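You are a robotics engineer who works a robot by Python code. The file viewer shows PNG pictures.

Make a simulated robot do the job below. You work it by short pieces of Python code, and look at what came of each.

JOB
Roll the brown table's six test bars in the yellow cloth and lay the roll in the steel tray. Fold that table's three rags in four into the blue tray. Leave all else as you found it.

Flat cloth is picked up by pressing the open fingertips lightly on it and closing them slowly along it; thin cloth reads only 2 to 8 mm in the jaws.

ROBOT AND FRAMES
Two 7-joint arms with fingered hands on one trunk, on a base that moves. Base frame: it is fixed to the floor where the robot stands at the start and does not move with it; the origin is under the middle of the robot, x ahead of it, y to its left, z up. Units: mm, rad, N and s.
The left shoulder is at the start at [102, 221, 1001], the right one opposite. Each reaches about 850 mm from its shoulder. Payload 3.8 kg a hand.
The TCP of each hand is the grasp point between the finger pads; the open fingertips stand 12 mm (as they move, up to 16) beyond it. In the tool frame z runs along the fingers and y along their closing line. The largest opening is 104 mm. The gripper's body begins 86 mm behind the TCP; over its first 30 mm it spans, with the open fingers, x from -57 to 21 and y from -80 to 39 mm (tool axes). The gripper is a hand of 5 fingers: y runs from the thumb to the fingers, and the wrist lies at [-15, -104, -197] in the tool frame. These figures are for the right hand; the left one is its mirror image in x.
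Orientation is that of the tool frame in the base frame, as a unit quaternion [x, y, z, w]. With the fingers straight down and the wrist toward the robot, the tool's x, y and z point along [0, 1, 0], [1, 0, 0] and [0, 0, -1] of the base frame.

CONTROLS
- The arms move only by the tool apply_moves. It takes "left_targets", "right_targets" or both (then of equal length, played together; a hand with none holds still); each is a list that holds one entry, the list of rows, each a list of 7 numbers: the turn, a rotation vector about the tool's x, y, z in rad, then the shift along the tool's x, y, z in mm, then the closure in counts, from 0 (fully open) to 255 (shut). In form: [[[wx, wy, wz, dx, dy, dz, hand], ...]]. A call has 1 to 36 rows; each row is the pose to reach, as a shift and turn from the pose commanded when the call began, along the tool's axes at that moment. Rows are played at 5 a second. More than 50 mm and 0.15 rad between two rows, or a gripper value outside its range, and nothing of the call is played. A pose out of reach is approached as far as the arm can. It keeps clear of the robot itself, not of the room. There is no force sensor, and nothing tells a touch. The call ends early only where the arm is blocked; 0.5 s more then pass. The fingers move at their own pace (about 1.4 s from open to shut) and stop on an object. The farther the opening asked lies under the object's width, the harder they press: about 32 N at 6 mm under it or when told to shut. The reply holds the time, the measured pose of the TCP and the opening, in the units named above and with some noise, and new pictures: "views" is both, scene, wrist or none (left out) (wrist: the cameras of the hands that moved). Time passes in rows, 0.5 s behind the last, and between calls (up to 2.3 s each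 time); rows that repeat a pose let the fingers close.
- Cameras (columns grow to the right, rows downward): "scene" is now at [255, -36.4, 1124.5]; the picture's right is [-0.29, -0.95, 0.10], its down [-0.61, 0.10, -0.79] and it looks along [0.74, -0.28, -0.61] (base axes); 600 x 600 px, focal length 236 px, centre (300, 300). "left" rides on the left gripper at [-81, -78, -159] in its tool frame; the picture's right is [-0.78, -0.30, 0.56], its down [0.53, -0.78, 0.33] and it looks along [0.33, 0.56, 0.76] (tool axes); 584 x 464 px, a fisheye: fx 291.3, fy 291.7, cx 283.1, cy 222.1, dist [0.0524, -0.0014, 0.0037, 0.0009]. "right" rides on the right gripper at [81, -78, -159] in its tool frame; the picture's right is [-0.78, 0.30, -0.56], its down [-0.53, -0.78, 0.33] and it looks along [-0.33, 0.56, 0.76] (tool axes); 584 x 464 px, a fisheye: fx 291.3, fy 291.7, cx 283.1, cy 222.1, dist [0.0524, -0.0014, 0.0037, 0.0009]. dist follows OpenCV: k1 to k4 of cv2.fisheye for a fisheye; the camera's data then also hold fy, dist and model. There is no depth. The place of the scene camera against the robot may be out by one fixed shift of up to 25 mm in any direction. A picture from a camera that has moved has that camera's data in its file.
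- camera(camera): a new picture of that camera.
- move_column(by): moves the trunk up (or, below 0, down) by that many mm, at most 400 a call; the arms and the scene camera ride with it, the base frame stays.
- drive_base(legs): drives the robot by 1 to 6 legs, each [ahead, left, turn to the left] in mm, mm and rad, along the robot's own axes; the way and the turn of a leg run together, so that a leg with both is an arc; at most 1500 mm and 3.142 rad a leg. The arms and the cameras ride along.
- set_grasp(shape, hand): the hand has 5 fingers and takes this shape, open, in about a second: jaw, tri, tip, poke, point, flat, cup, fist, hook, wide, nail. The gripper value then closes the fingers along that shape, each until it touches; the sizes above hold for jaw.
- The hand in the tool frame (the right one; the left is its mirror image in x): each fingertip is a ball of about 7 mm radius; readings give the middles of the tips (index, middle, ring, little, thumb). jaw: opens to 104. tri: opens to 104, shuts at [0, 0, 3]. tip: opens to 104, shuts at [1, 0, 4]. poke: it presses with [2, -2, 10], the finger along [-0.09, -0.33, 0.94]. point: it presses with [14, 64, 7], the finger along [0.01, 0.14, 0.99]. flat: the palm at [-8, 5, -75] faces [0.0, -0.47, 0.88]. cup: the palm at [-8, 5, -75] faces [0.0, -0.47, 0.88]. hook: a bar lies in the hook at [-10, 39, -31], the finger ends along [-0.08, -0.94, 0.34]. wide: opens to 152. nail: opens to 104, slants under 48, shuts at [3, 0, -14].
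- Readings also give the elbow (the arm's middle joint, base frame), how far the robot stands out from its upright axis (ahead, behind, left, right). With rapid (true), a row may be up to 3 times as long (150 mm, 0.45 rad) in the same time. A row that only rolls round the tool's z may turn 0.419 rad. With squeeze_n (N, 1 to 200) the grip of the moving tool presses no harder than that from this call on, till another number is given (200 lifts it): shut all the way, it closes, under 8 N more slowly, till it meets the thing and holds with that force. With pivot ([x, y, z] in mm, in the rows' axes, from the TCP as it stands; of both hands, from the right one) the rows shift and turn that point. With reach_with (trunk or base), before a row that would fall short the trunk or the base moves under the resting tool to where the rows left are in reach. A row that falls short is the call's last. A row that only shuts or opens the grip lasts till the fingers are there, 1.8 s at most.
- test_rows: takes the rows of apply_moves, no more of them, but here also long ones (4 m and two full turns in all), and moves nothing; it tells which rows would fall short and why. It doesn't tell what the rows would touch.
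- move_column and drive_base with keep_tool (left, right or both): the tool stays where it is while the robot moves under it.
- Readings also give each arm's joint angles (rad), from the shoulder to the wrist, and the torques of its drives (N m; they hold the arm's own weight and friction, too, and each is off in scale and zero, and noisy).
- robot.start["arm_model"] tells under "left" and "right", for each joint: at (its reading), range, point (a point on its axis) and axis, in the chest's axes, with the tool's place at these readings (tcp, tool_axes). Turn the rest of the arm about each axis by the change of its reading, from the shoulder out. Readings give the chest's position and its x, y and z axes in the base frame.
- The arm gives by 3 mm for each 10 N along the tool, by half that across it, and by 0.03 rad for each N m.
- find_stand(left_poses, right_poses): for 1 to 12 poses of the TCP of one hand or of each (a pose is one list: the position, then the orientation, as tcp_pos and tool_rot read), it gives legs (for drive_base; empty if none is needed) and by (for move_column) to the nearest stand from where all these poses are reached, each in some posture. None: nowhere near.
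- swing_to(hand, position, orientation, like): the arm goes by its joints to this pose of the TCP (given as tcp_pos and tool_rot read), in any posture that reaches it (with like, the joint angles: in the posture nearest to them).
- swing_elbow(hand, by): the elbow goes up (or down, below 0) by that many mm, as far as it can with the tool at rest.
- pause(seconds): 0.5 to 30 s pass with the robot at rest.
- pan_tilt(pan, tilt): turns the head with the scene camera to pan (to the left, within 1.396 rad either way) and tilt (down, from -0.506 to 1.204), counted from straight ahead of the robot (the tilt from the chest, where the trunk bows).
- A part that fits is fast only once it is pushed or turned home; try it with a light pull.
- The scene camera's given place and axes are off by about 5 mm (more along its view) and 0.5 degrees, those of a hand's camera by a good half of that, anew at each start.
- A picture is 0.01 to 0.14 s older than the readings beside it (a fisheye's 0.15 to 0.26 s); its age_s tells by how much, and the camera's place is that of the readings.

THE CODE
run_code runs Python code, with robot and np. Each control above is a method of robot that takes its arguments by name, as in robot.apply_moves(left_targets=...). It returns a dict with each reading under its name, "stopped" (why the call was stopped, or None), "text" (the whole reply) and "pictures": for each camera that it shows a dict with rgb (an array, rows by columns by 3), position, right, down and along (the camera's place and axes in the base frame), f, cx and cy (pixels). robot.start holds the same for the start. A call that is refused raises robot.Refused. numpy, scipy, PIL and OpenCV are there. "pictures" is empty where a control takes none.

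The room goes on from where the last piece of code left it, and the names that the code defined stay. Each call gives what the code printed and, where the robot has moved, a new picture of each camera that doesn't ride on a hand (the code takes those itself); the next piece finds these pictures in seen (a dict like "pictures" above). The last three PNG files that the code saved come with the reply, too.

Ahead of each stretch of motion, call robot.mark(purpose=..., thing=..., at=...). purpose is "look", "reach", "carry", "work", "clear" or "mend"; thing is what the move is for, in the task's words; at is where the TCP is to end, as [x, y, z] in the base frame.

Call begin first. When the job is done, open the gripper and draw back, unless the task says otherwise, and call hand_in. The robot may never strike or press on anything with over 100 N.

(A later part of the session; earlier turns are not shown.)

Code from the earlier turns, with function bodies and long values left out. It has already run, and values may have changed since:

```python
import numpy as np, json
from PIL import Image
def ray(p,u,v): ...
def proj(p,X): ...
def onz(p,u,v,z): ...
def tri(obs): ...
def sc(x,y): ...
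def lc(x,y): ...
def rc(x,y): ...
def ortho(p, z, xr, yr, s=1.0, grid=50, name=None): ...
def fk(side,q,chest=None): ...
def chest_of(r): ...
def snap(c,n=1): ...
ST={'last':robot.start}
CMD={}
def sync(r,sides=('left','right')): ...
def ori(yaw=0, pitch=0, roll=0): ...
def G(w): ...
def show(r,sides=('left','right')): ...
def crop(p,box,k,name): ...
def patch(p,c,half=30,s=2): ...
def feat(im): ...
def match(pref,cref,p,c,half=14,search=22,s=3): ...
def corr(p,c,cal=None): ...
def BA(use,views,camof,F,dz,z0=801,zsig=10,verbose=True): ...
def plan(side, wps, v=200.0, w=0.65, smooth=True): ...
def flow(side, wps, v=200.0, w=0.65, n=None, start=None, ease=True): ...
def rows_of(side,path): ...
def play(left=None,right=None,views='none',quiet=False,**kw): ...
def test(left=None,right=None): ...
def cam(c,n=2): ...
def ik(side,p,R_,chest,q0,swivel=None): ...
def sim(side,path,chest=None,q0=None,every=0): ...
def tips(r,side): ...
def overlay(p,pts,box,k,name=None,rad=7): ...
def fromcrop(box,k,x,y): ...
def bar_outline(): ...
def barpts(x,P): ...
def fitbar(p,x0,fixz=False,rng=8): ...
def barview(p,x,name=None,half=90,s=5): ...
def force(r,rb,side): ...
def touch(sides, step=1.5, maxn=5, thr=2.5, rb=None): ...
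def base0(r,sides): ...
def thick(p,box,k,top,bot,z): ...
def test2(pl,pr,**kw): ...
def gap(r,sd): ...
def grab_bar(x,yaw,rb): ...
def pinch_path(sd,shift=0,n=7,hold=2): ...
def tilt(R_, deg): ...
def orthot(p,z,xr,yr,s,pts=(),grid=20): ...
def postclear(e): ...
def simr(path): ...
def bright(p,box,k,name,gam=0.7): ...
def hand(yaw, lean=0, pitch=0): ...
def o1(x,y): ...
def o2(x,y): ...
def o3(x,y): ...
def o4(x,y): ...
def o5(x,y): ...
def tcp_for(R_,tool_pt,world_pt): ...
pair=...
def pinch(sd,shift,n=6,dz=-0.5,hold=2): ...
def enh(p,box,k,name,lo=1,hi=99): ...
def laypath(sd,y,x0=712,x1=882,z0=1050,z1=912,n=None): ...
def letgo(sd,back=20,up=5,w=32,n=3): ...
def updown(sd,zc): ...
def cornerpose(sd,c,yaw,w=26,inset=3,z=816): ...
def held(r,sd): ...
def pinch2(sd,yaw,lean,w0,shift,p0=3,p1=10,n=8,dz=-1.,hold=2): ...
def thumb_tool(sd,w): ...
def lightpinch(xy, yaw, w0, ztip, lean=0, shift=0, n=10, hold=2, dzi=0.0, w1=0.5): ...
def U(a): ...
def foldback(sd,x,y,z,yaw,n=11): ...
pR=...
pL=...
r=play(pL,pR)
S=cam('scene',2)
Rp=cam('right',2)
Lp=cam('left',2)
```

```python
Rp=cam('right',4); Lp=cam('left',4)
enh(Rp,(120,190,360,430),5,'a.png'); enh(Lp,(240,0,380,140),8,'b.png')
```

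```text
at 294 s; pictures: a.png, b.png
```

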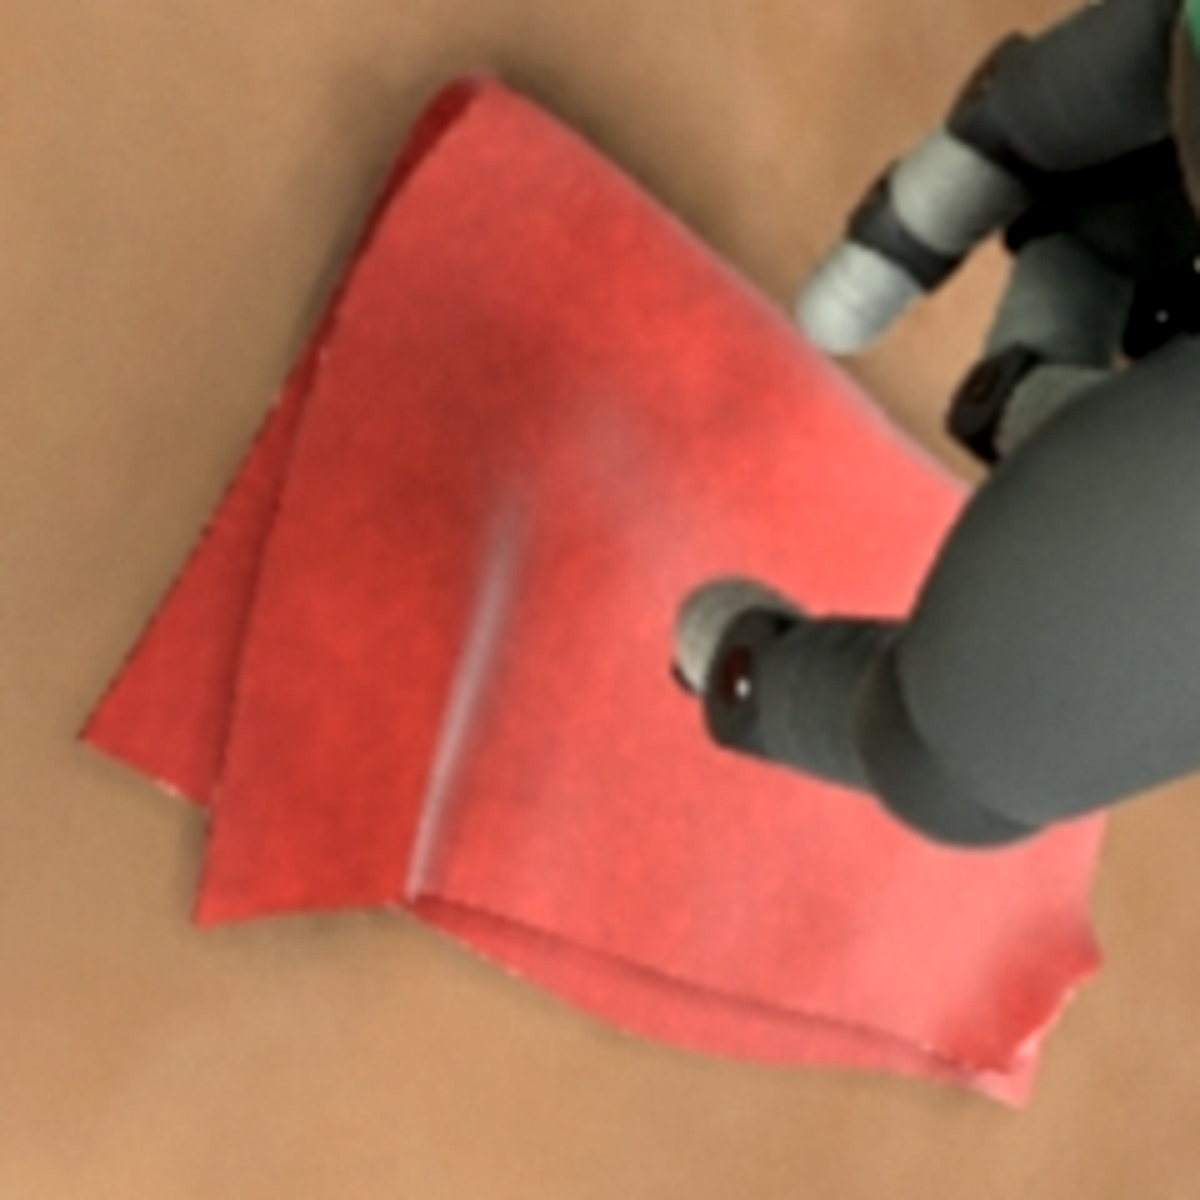

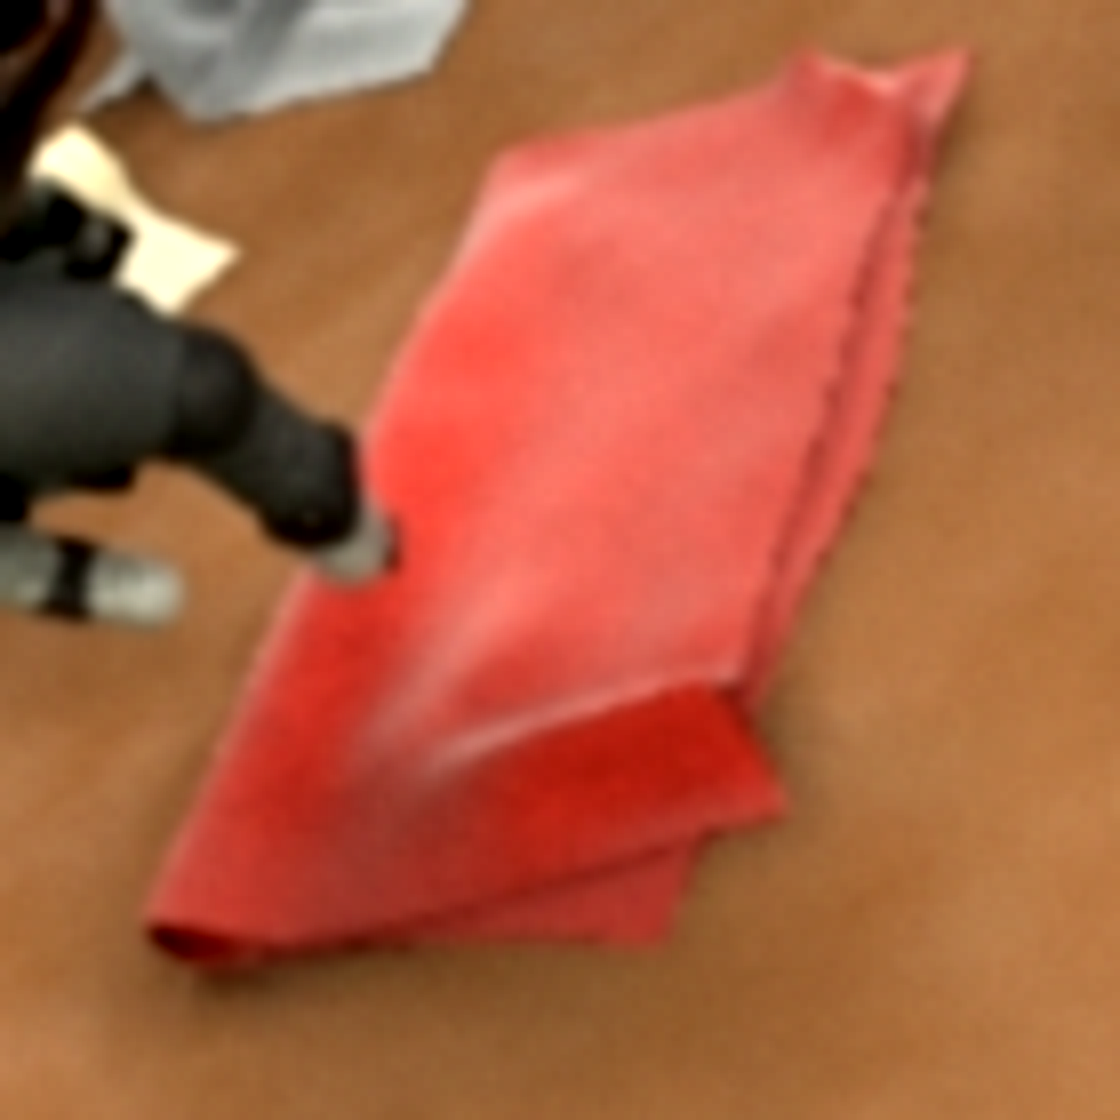

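```python
print(robot.start['arm_model']['right']['range'])
robot.mark(purpose='reach',thing='red rag',at=[762,-36,809])
pR=flow('right',[dict(p=[762,-38,830],R=hand(-2,18,1.8)),dict(p=[762,-36,817],t=0.4)],v=120); simr(pR)
r=play(right=pR); rb=base0(r,('right',)); print(tips(r,'right')[[0,4]],r['right_fingertips'][0],r['right_fingertips'][4])
Rp=cam('right',2); Lp=cam('left',2)
Image.fromarray(np.hstack([orthot(Rp,803,(680,840),(-110,10),5,tips(r,'right')[[0,4]],10),orthot(Lp,803,(680,840),(-110,10),5,tips(r,'right')[[0,4]],10)])).save('a.png')
```

```text
[[-1.15192, 2.96706], [-0.40143, 2.56563], [-2.56563, 2.56563], [0.03491, 2.51327], [-2.86234, 2.86234], [-2.00713, 2.00713], [-3.00197, 3.00197]]
post clearance of the elbow centre 338 at [ 504.3 -284.1 1016.7] end elbow [ 498.9 -277.4 1015.6] q [0.74, -0.17, -0.97, 1.09, -0.28, -1.58, 1.02] err 0.0
t 295.1 stopped None base [253.9, -176.8, 0.202] chest [244.5, -178.4, 1229.3] out [580.0, 360.0, 570.0, 340.0]
  right [763.3 -36.5 815.2] err [ 1.3 -0.5 -1.8] [-0.004, -0.002, -0.001] w 35.1 elbow [525.0, -288.0, 1033.1] q [0.857, -0.106, -1.159, 1.079, -0.068, -1.593, 1.143]
[[788.5 -38.4 812.4]
 [737.5 -37.3 811.9]] [-0.1, 25.1, 3.9] [-0.6, -25.9, 2.7]
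at 295 s; pictures: scene, a.png
```

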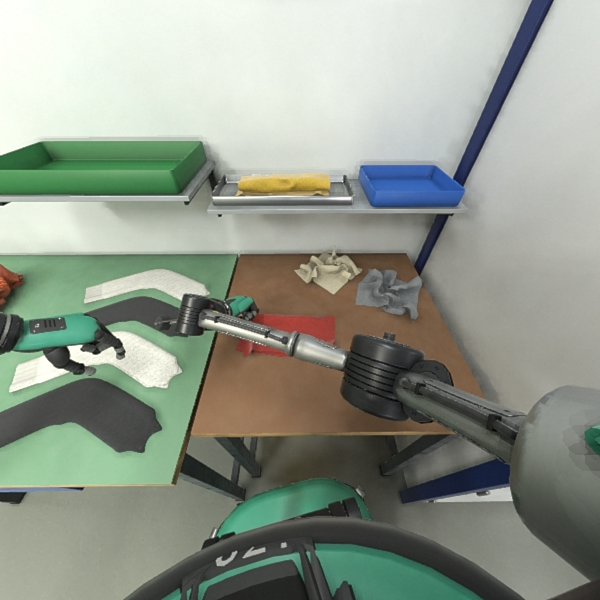

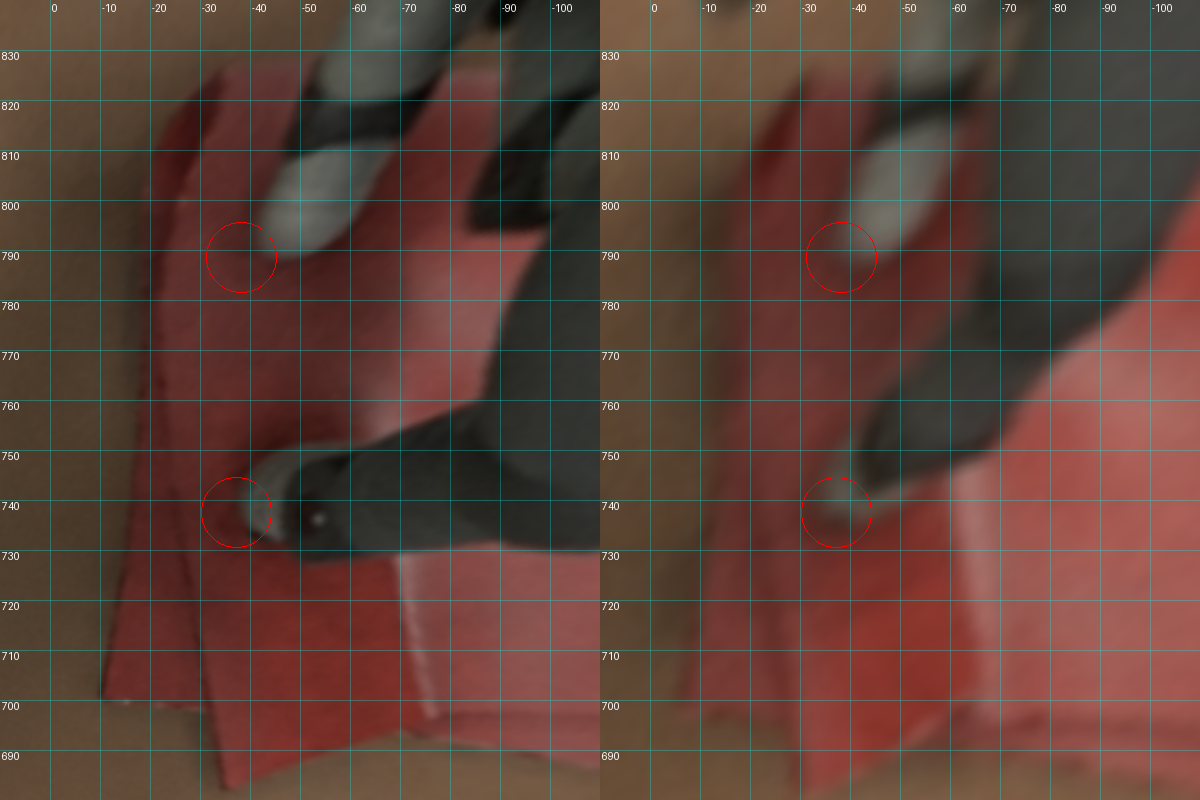

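```python
r=play(right=plan('right',[dict(p=[762,-32.5,813.5],n=1),dict(p=[762,-32.5,810.5],n=1)]),quiet=True)
res=touch('right',rb=rb,thr=5,maxn=3); print(tips(ST['last'],'right')[[0,4]])
r=play(right=pinch2('right',-2,18,36,0,1.8,4,n=8,dz=-1.0),squeeze_n=12); print(r['right_fingertips'][0],r['right_fingertips'][4],held(r,'right'))
P0=CMD['right'][0].copy()
Lp=cam('left',2); Rp=cam('right',2)
pair(Lp,Rp,'b.png',(220,20,380,180),(180,200,340,360),5)
```

```text
right z 810.5 F 4.4 +- 0.6 give 2.6 -> 5.0
[[788.2 -34.  808.4]
 [738.4 -34.6 807.7]]
t 298.3 stopped None base [253.9, -176.7, 0.202] chest [243.9, -178.6, 1229.8] out [570.0, 360.0, 570.0, 340.0]
  right [763.6 -32.1 810.9] err [1.6 0.4 1.4] [-0.001, 0.003, 0.002] w 11.2 elbow [552.9, -291.9, 1066.1] q [1.035, -0.065, -1.466, 1.066, 0.216, -1.557, 1.34]
[2.8, 7.2, 2.3] [-0.2, -9.1, 0.7] 16.3
at 299 s; pictures: scene, b.png
```

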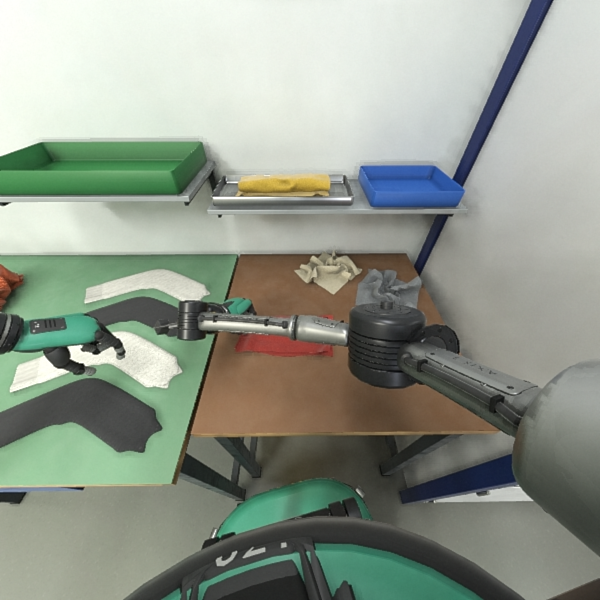

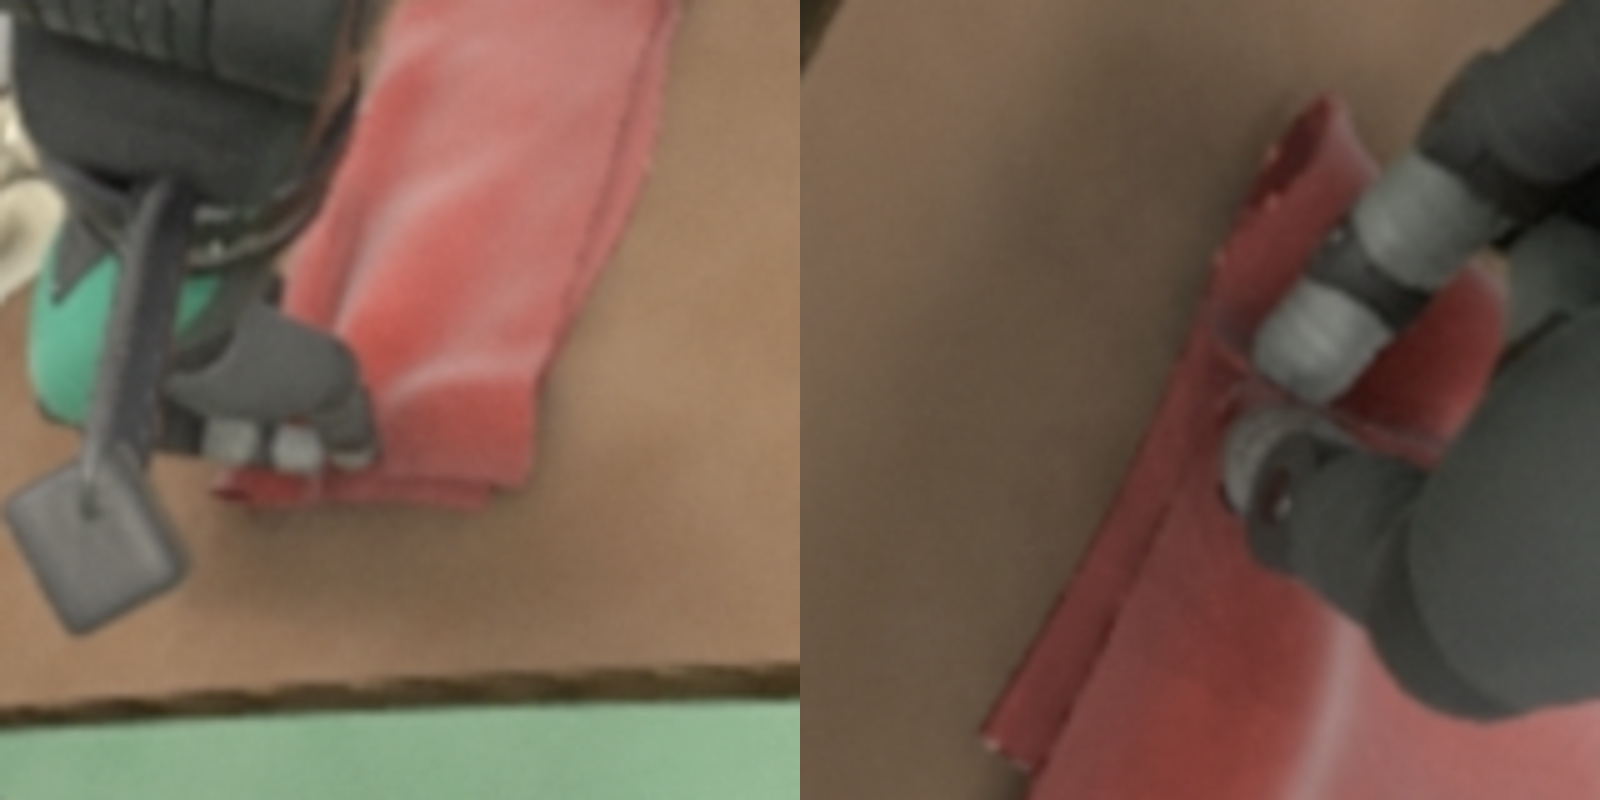

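```python
Rp=cam('right',3); Lp=cam('left',3); r=ST['last']
Image.fromarray(np.hstack([orthot(Rp,803,(680,840),(-110,10),5,tips(r,'right')[[0,4]],10),orthot(Lp,803,(680,840),(-110,10),5,tips(r,'right')[[0,4]],10)])).save('a.png')
ortho(Lp,804,(620,900),(-330,80),3,20,'c.png')
```

```text
at 299 s; pictures: a.png, c.png
```

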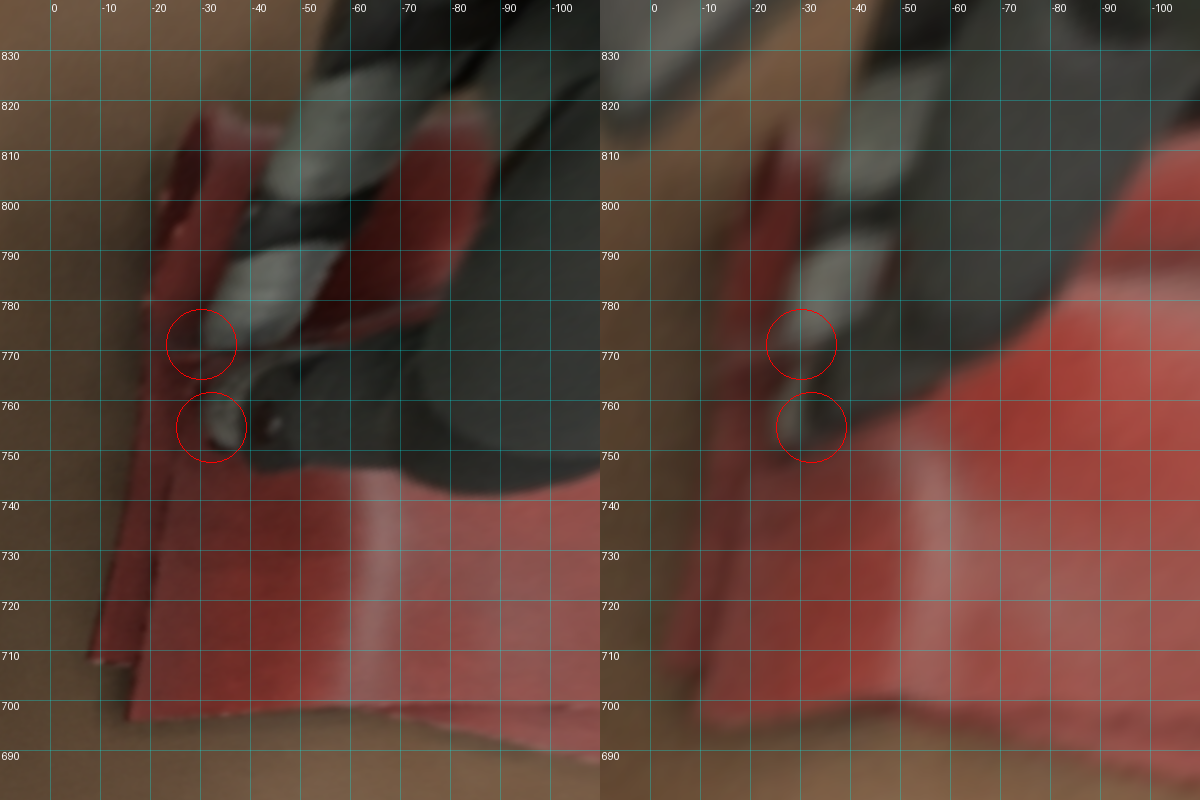

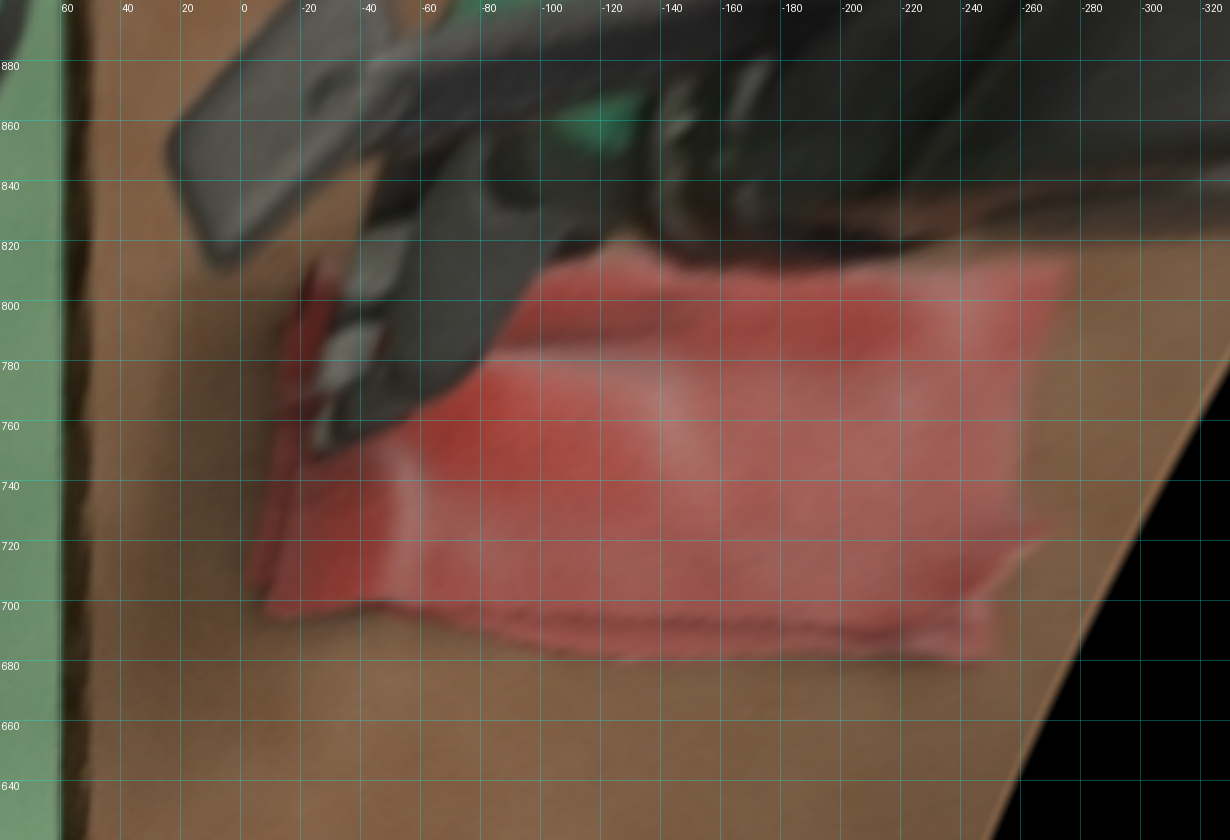

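```python
def spheres(sd,p,R_,w=30):
    h=w/2+7
    def seg(a,b,r0,r1,n=4): return [np.r_[np.array(a)*(1-t)+np.array(b)*t,r0*(1-t)+r1*t] for t in np.linspace(0,1,n)]
    S_=seg([1,h,3],[3,h+16,-14],8,10,3)+seg([3,h+16,-14],[4,h+28,-42],10,11,3)+seg([4,h+28,-42],[5,28,-88],11,13)
    for x in(-12,-29,-45): S_+=seg([x,0,-58],[x,32,-58],10,11,3)+seg([x,32,-58],[x,26,-92],11,13,3)
    S_+=seg([0,-h,2],[0,-h-18,-20],8,11,3)+seg([0,-h-18,-20],[2,-55,-65],12,20)+seg([2,-55,-65],[0,-60,-105],20,22,3)
    for x in(-37,-18,1): S_+=seg([x,18,-105],[x,-55,-135],21,24,5)
    S_+=seg([-15,-62,-140],[-15,-104,-197],42,48)+seg([-15,-104,-197],[-15,-125,-225],48,45,2)
    S_+=seg([20,-90,-175],[81,-80,-163],12,12,5)+[np.r_[85,-85,-168,30]]
    S_=np.array(S_,float)
    if sd=='left': S_[:,0]*=-1
    S_[:,:3]=p+R_.apply(S_[:,:3]); return S_
def hh(a,b,wl=30,wr=30):
    A=spheres('left',a[0],a[1],wl); B=spheres('right',b[0],b[1],wr)
    D=np.linalg.norm(A[:,None,:3]-B[None,:,:3],axis=2)-A[:,None,3]-B[None,:,3]; i,j=np.unravel_index(D.argmin(),D.shape)
    return round(float(D.min())),int(i),int(j),round(float((A[:,2]-A[:,3]).min())),round(float((B[:,2]-B[:,3]).min()))
for yl,ll in((-10,25),(-10,35),(-25,25),(-25,35),(-40,20),(-40,30)):
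  for lr in(0,12):
    print(yl,ll,lr,hh((np.array([822,-36,809.]),hand(yl,ll,2)),(np.array([720,-34,808.]),hand(88,lr,2))))
for yl,ll,pr in((-25,25,30),(-25,10,30),(-25,0,35),(-10,10,35)):
    a=(np.array([808,-266,825.]),hand(yl,ll,2)); b=(np.array([702,-245,825.]),hand(86,0,pr)); print('end',yl,ll,pr,hh(a,b,4,4))
    sim('left',flow('left',[dict(p=[822,-36,809],R=hand(-25,25,2)),dict(p=[815,-150,915]),dict(p=a[0],R=a[1])]))
```

```text
-10 25 0 (-25, 34, 24, 798, 797)
-10 25 12 (-12, 34, 24, 798, 797)
-10 35 0 (-15, 34, 24, 799, 797)
-10 35 12 (-4, 34, 24, 799, 797)
-25 25 0 (-9, 34, 24, 798, 797)
-25 25 12 (2, 34, 24, 798, 797)
-25 35 0 (1, 34, 24, 799, 797)
-25 35 12 (12, 34, 24, 799, 797)
-40 20 0 (2, 34, 24, 798, 797)
-40 20 12 (13, 34, 24, 798, 797)
-40 30 0 (12, 34, 24, 799, 797)
-40 30 12 (23, 34, 24, 799, 797)
end -25 25 30 (6, 34, 24, 815, 811)
left end elbow [ 479.8   47.7 1060.2] wrist [ 747.3 -132.6  994. ] q [0.98, -0.06, -1.2, 0.87, 1.11, -0.68, 0.22] worst 0.1 min-y elbow [ 479.8   47.7 1060.2]
end -25 10 30 (-10, 34, 24, 815, 811)
left end elbow [ 487.    42.2 1071.1] wrist [ 727.5 -175.2 1012.9] q [1.04, -0.08, -1.33, 0.96, 0.77, -0.76, 0.5] worst 0.1 min-y elbow [ 487.    42.2 1071.1]
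end -25 0 35 (-16, 34, 24, 814, 810)
left end elbow [ 490.9   30.  1078.3] wrist [ 713.4 -205.4 1018.4] q [1.07, -0.13, -1.41, 0.97, 0.6, -0.85, 0.62] worst 0.1 min-y elbow [ 490.9   30.  1078.3]
end -10 10 35 (-20, 34, 24, 815, 810)
left end elbow [ 483.1   37.  1065.2] wrist [ 706.7 -199.1 1012.9] q [1.01, -0.1, -1.35, 1.02, 0.49, -0.87, 0.94] worst 0.1 min-y elbow [ 483.1   37.  1065.2]
at 299 s; pictures: none, as the robot has not moved
```

```python
for yl,ll,lr in((-30,25,25),(-35,25,25),(-30,30,30),(-40,20,25)):
    a=(np.array([824,-36,809.]),hand(yl,ll,2)); b=(np.array([719,-34,808.]),hand(88,lr,2))
    print(yl,ll,lr,hh(a,b),end=' | ')
    for le,pr in((15,30),(5,30)):
        a=(np.array([808,-266,825.]),hand(yl,le,2)); b=(np.array([702,-245,825.]),hand(86,lr,pr)); print(hh(a,b,4,4),end=' ')
    print()
pR=flow('right',[dict(p=[765,-45,850],R=hand(20,20,2)),dict(p=[719,-34,830],R=hand(88,25,2)),dict(p=[719,-34,808]),dict(p=[712,-140,910],R=hand(87,25,15)),dict(p=[702,-245,825],R=hand(86,25,30))]); simr(pR); sim('right',pR,every=4)
print(robot.test_rows(right_targets=[rows_of('right',pR)])['text'])
```

```text
-30 25 25 (25, 34, 24, 798, 797) | (27, 36, 24, 815, 811) (15, 64, 38, 814, 811) 
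-35 25 25 (30, 34, 24, 798, 797) | (32, 34, 24, 815, 811) (15, 64, 38, 814, 811) 
-30 30 30 (35, 34, 24, 799, 798) | (33, 36, 24, 815, 812) (17, 64, 38, 814, 812) 
-40 20 25 (31, 34, 24, 798, 797) | (37, 34, 24, 815, 811) (17, 64, 38, 814, 811) 
post clearance of the elbow centre 22 at [ 529.  -599.6 1215.6] end elbow [ 531.6 -595.3 1197.5] q [1.59, 1.05, -2.45, 1.78, 0.83, 0.56, -0.17] err 0.2
0 [763.7 -37.8 826.4] elbow [ 563.3 -314.6 1069.8] [1.06, 0.02, -1.47, 1.2, 0.24, -1.55, 1.25] 0.0
4 [761.4 -44.1 849.7] elbow [ 582.5 -377.9 1083.9] [1.11, 0.24, -1.52, 1.51, 0.3, -1.33, 0.94] 0.0
8 [737.7 -38.5 845.3] elbow [ 586.6 -422.8 1095.8] [1.15, 0.4, -1.61, 1.68, 0.36, -1.02, 0.65] 0.0
12 [719.3 -34.1 832.3] elbow [ 593.4 -447.  1120.5] [1.25, 0.49, -1.75, 1.7, 0.57, -0.64, 0.24] 0.0
16 [ 714.7 -101.8  888.8] elbow [ 570.5 -538.6 1165.9] [1.38, 0.83, -1.81, 1.96, 0.7, -0.39, 0.09] 0.0
20 [ 705.  -216.6  864. ] elbow [ 529.  -599.6 1215.6] [1.7, 1.08, -2.41, 1.93, 0.87, 0.33, -0.16] 0.1
right end elbow [ 531.6 -595.3 1197.5] wrist [ 652.2 -431.   938.8] q [1.59, 1.05, -2.45, 1.78, 0.83, 0.56, -0.17] worst 0.2 min-y elbow [ 529.  -599.6 1215.6]
every row is in reach
right fingertips at the last pose, as now bent (base frame): [[701.0, -239.0, 825.0], [687.0, -276.0, 873.0], [699.0, -282.0, 884.0], [708.0, -286.0, 893.0], [705.0, -253.0, 819.0]]
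at 299 s; pictures: scene
```

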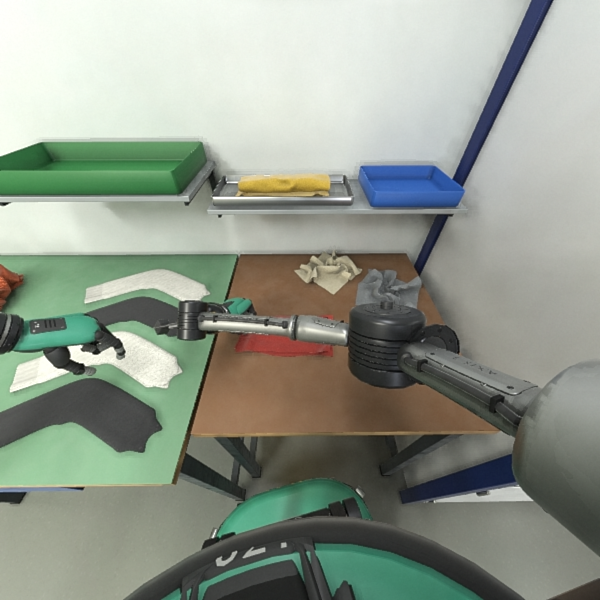

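```python
robot.mark(purpose='reach',thing='red rag',at=[722,-32,809])
p=CMD['right'][0]
pR=plan('right',[dict(p=p+[24,-3,3],R=hand(-2,18,1.5),g=G(36),n=4)])
pR+=flow('right',[dict(p=pR[-1][0]+[-2,-3,22],R=hand(3,18,2)),dict(p=[750,-50,850],R=hand(45,22,2)),dict(p=[724,-42,835],R=hand(88,25,2),g=G(30))],start=pR[-1],w=0.72)
N=len(pR)
pL=[CMD['left']]*8+flow('left',[dict(p=[730,140,900],R=hand(-42,12,2)),dict(p=[828,5,860],R=hand(-35,25,2))],n=N-8)
print(len(pL),N,[hh(a,b)[0] for a,b in zip(pL,pR)]); simr(pR); sim('left',pL)
r=play(pL,pR)
r=robot.swing_elbow(hand='right',by=-130); ST['last']=r; show(r,('right',))
S=cam('scene',2); Rp=cam('right',2); Lp=cam('left',2)
Image.fromarray(np.hstack([orthot(Rp,803,(670,860),(-110,20),4.5,tips(r,'right')[[0,4]],10),orthot(Lp,803,(670,860),(-110,20),4.5,tips(r,'left')[[0,4]],10)])).save('a.png')
Image.fromarray(np.hstack([Lp['rgb'],Rp['rgb']])).resize((584*3,464*3//2),Image.BICUBIC).save('b.png')
```

```text
15 15 [32, 36, 40, 46, 49, 61, 80, 104, 135, 113, 97, 79, 76, 71, 56]
post clearance of the elbow centre 166 at [ 593.9 -455.6 1127. ] end elbow [ 593.9 -455.6 1127. ] q [1.27, 0.52, -1.76, 1.7, 0.65, -0.59, 0.13] err 0.1
left end elbow [ 467.3  162.6 1085.1] wrist [ 791.4  146.8 1029. ] q [1.05, 0.32, -0.92, 0.78, 1.62, -1.07, -0.57] worst 0.2 min-y elbow [ 467.3  162.6 1085.1]
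t 302.2 stopped None base [253.9, -176.7, 0.202] chest [244.3, -178.1, 1229.0] out [680.0, 360.0, 360.0, 410.0]
  left [828.6   5.4 859.9] err [ 0.6  0.4 -0.1] [0.002, -0.002, 0.004] w 35.1 elbow [469.0, 161.0, 1084.1] q [1.051, 0.311, -0.904, 0.775, 1.6, -1.086, -0.574]
  right [725.2 -42.1 833.6] err [ 1.2 -0.1 -1.4] [0.003, -0.005, 0.001] w 31.0 elbow [597.0, -454.1, 1131.9] q [1.299, 0.517, -1.791, 1.703, 0.632, -0.576, 0.169]
t 303.8 stopped None base [253.9, -176.8, 0.202] chest [244.5, -178.5, 1229.5] out [680.0, 360.0, 360.0, 400.0]
  right [725.4 -42.7 833.2] err [ 1.4 -0.7 -1.8] [-0.0, -0.003, 0.006] w 31.0 elbow [511.0, -449.0, 1006.9] q [0.661, 0.426, -1.037, 1.702, 0.593, -0.878, -0.459]
at 304 s; pictures: scene, a.png, b.png
```

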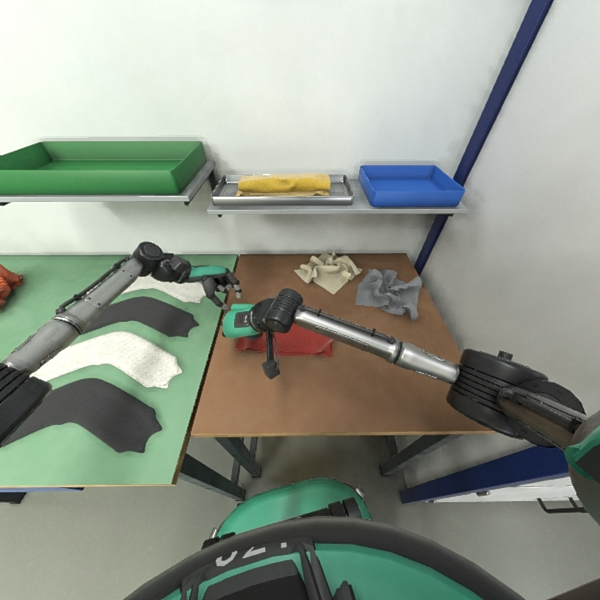

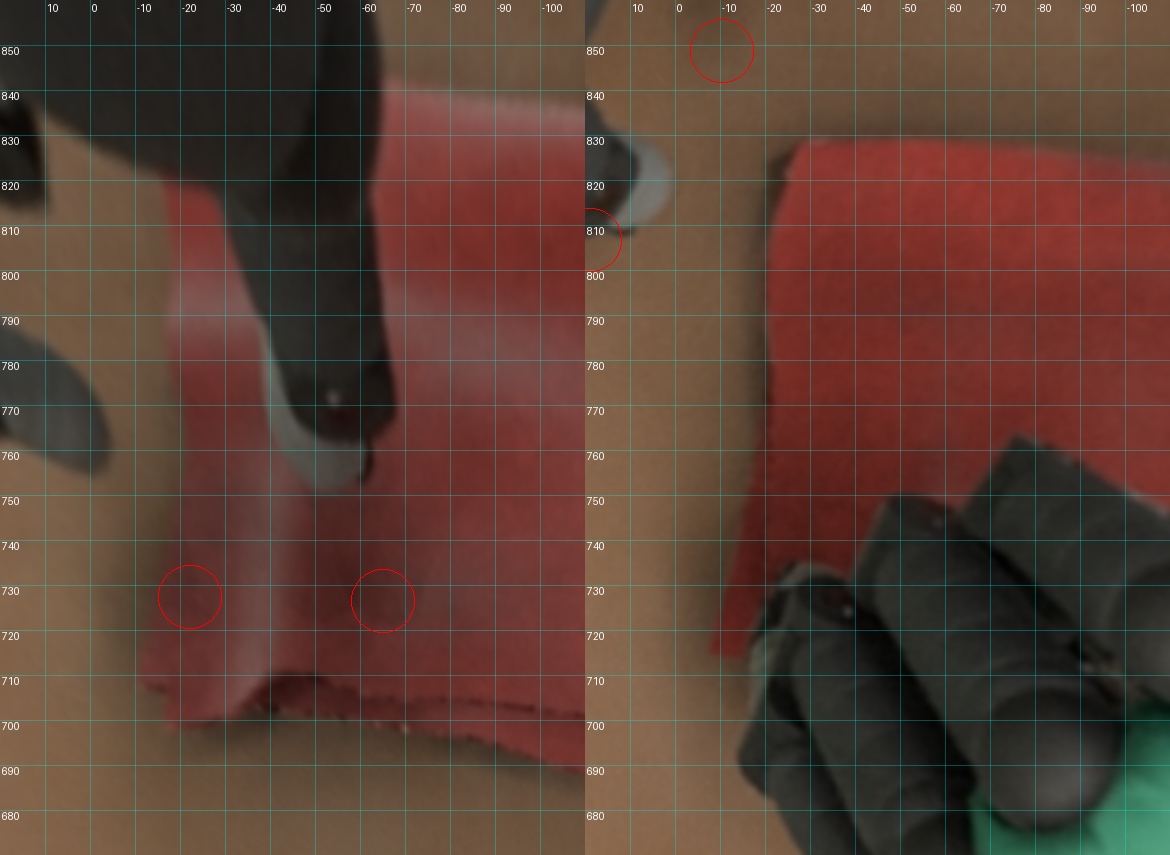

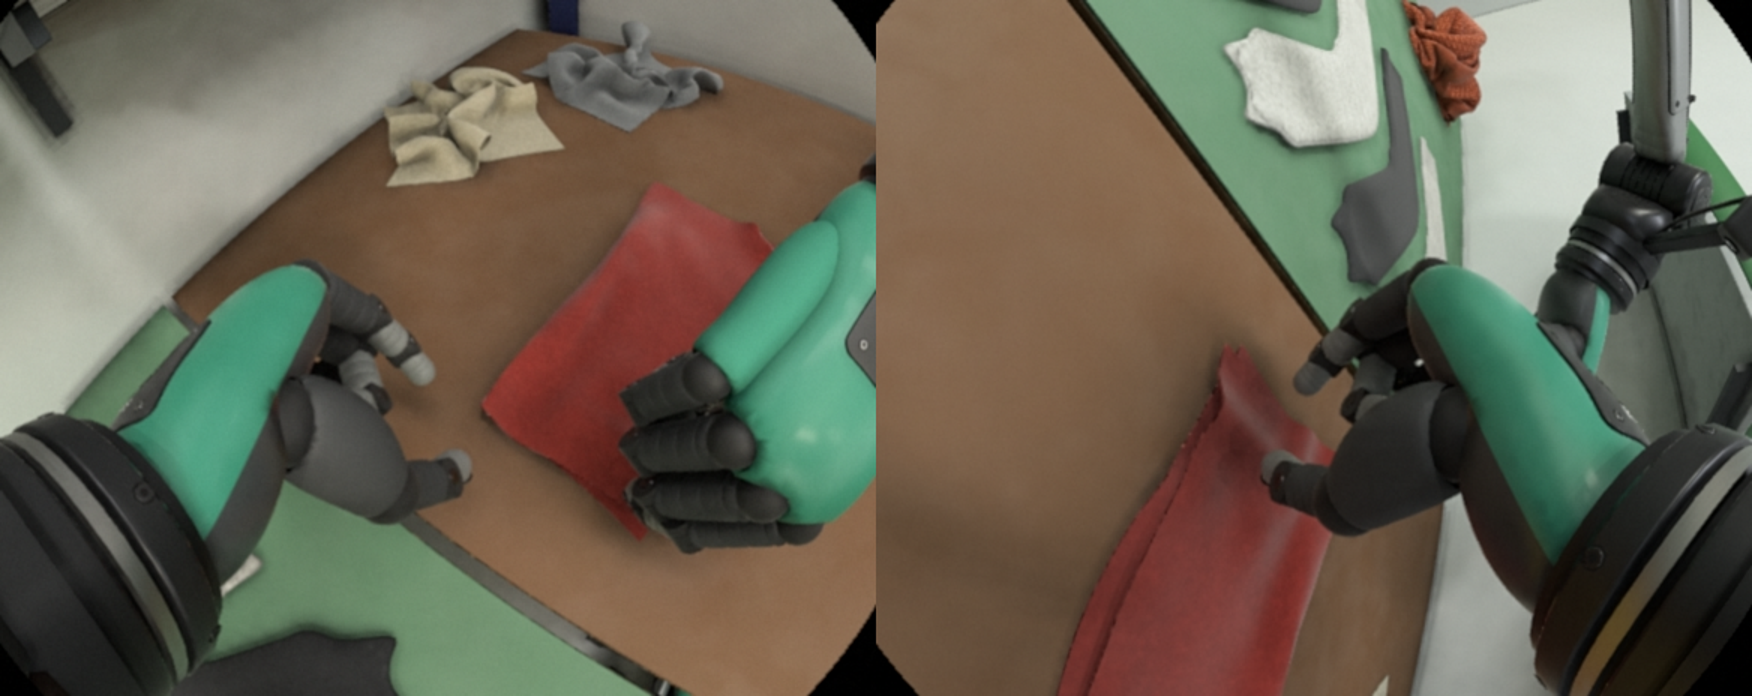

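```python
robot.mark(purpose='reach',thing='red rag',at=[721,-35,808])
pR=flow('right',[dict(p=[720,-35,822],R=hand(88,27,1.2)),dict(p=[720,-34.5,816],t=0.3)],n=5)
pL=flow('left',[dict(p=[824,-36,835],R=hand(-27,30,1),g=G(24)),dict(p=[823,-41,819],t=0.4)],n=5)
print([hh(a,b)[0] for a,b in zip(pL,pR)]); simr(pR); sim('left',pL)
r=play(pL,pR); rb=base0(r,('left','right')); print(tips(r,'right')[[0,4]],tips(r,'left')[[0,4]])
Rp=cam('right',3); Lp=cam('left',3)
T=np.vstack([tips(r,'right')[[0,4]],tips(r,'left')[[0,4]]])
Image.fromarray(np.hstack([orthot(Rp,802,(670,860),(-110,20),4.5,T,10),orthot(Lp,802,(670,860),(-110,20),4.5,T,10)])).save('a.png')
pair(Lp,Rp,'b.png',(240,220,440,420),(180,190,380,390),4)
```

```text
[35, 26, 25, 25, 25]
post clearance of the elbow centre 181 at [ 506.5 -441.4 1001.1] end elbow [ 505.2 -440.3  999.8] q [0.64, 0.39, -1.06, 1.67, 0.5, -0.85, -0.44] err 0.0
left end elbow [ 459.6  144.  1059.8] wrist [777.1 106.6 980.7] q [0.96, 0.26, -0.92, 0.79, 1.57, -0.93, -0.42] worst 0.1 min-y elbow [ 459.6  144.  1059.8]
t 305.0 stopped None base [253.9, -176.7, 0.202] chest [244.5, -178.6, 1229.6] out [660.0, 360.0, 350.0, 380.0]
  left [824.3 -40.6 818.6] err [ 1.3  0.4 -0.4] [0.001, 0.001, 0.003] w 24.1 elbow [461.8, 144.0, 1063.0] q [0.972, 0.26, -0.951, 0.778, 1.609, -0.927, -0.438]
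  right [721.5 -35.1 814.5] err [ 1.5 -0.6 -1.5] [-0.0, -0.001, -0.001] w 31.0 elbow [506.0, -440.1, 1000.0] q [0.641, 0.391, -1.065, 1.663, 0.504, -0.848, -0.44]
[[723.5 -14.8 811.3]
 [722.7 -57.5 811.4]] [[839.6 -50.4 815.1]
 [806.  -33.  815.9]]
at 305 s; pictures: scene, a.png, b.png
```

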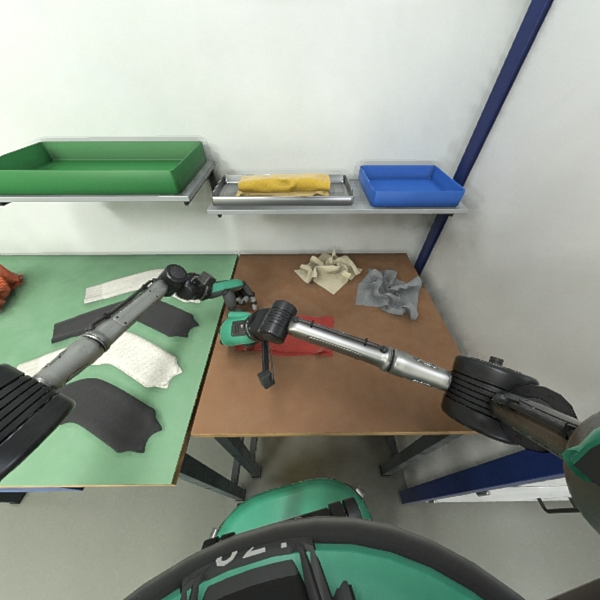

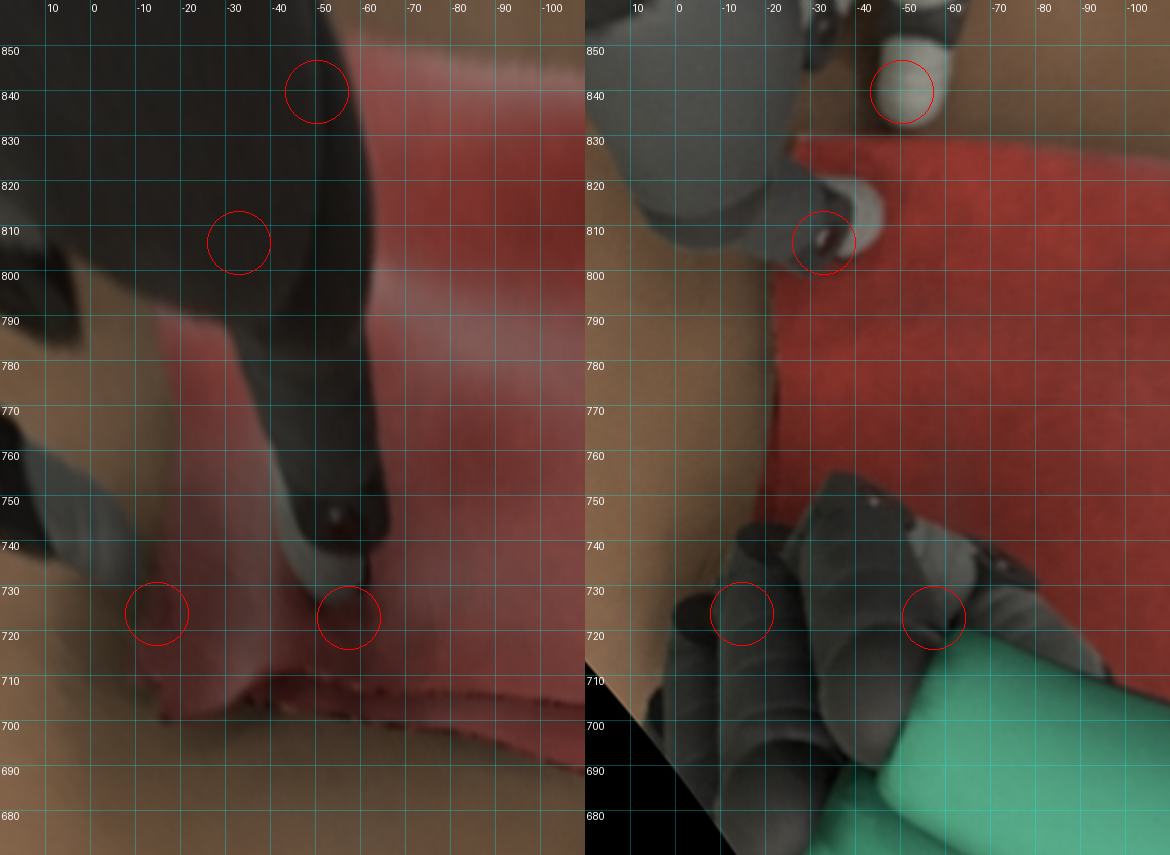

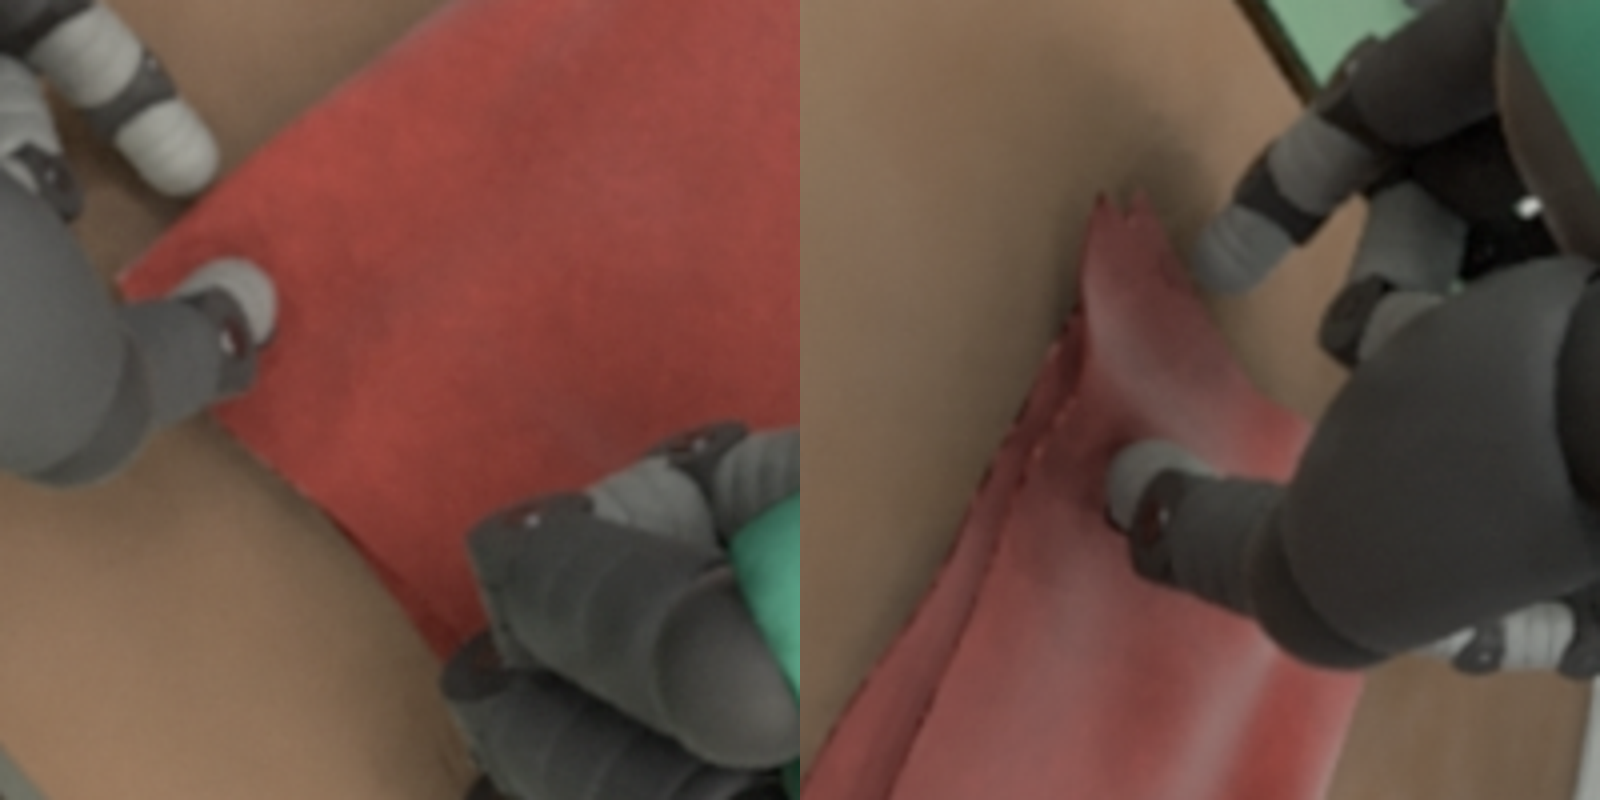

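```python
r=play(plan('left',[dict(p=[825,-42,812],R=hand(-27,30,-1),n=2)]),plan('right',[dict(p=[716.5,-34,814],n=1),dict(p=[716.5,-34,810],n=1)]),quiet=True)
res=touch('right',rb=rb,thr=4.5,maxn=3); r=ST['last']; print(tips(r,'right')[[0,4]],tips(r,'left')[[0,4]],r['left_tcp_pos'])
pR=pinch2('right',88,27,30,-12,1.2,3,n=8,dz=-1.0)
pL=[CMD['left']]*3+pinch2('left',-27,30,24,0,-1,1,n=5,dz=-0.5)
r=play(pL,pR,squeeze_n=12); print(held(r,'left'),held(r,'right'),r['right_fingertips'][0],r['right_fingertips'][4])
Rp=cam('right',3); Lp=cam('left',3)
pair(Lp,Rp,'b.png',(220,200,420,400),(180,190,380,390),4)
```

```text
right z 810.0 F 2.6 +- 0.5 give 1.5 -> 2.9
   right z 808.5 F 4.7 +- 0.5 give 3.2 -> 5.5
[[719.4 -14.  807.1]
 [719.6 -56.2 807.7]] [[841.  -51.7 808.3]
 [807.3 -34.2 810.6]] [826.0, -41.7, 812.3]
t 308.9 stopped None base [253.9, -176.8, 0.202] chest [243.7, -178.8, 1229.6] out [660.0, 360.0, 340.0, 400.0]
  left [825.9 -41.5 812. ] err [0.9 0.5 0.5] [0.005, -0.002, 0.002] w 0.0 elbow [465.9, 135.1, 1065.1] q [0.981, 0.227, -0.942, 0.712, 1.616, -0.929, -0.478]
  right [716.9 -45.2 808.8] err [0.8 0.8 1.3] [-0.003, -0.005, 0.003] w 10.8 elbow [499.0, -456.0, 999.0] q [0.607, 0.442, -1.059, 1.691, 0.524, -0.785, -0.457]
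16.7 14.5 [1.7, 7.8, 2.3] [0.6, -6.7, 0.6]
at 309 s; pictures: scene, b.png
```

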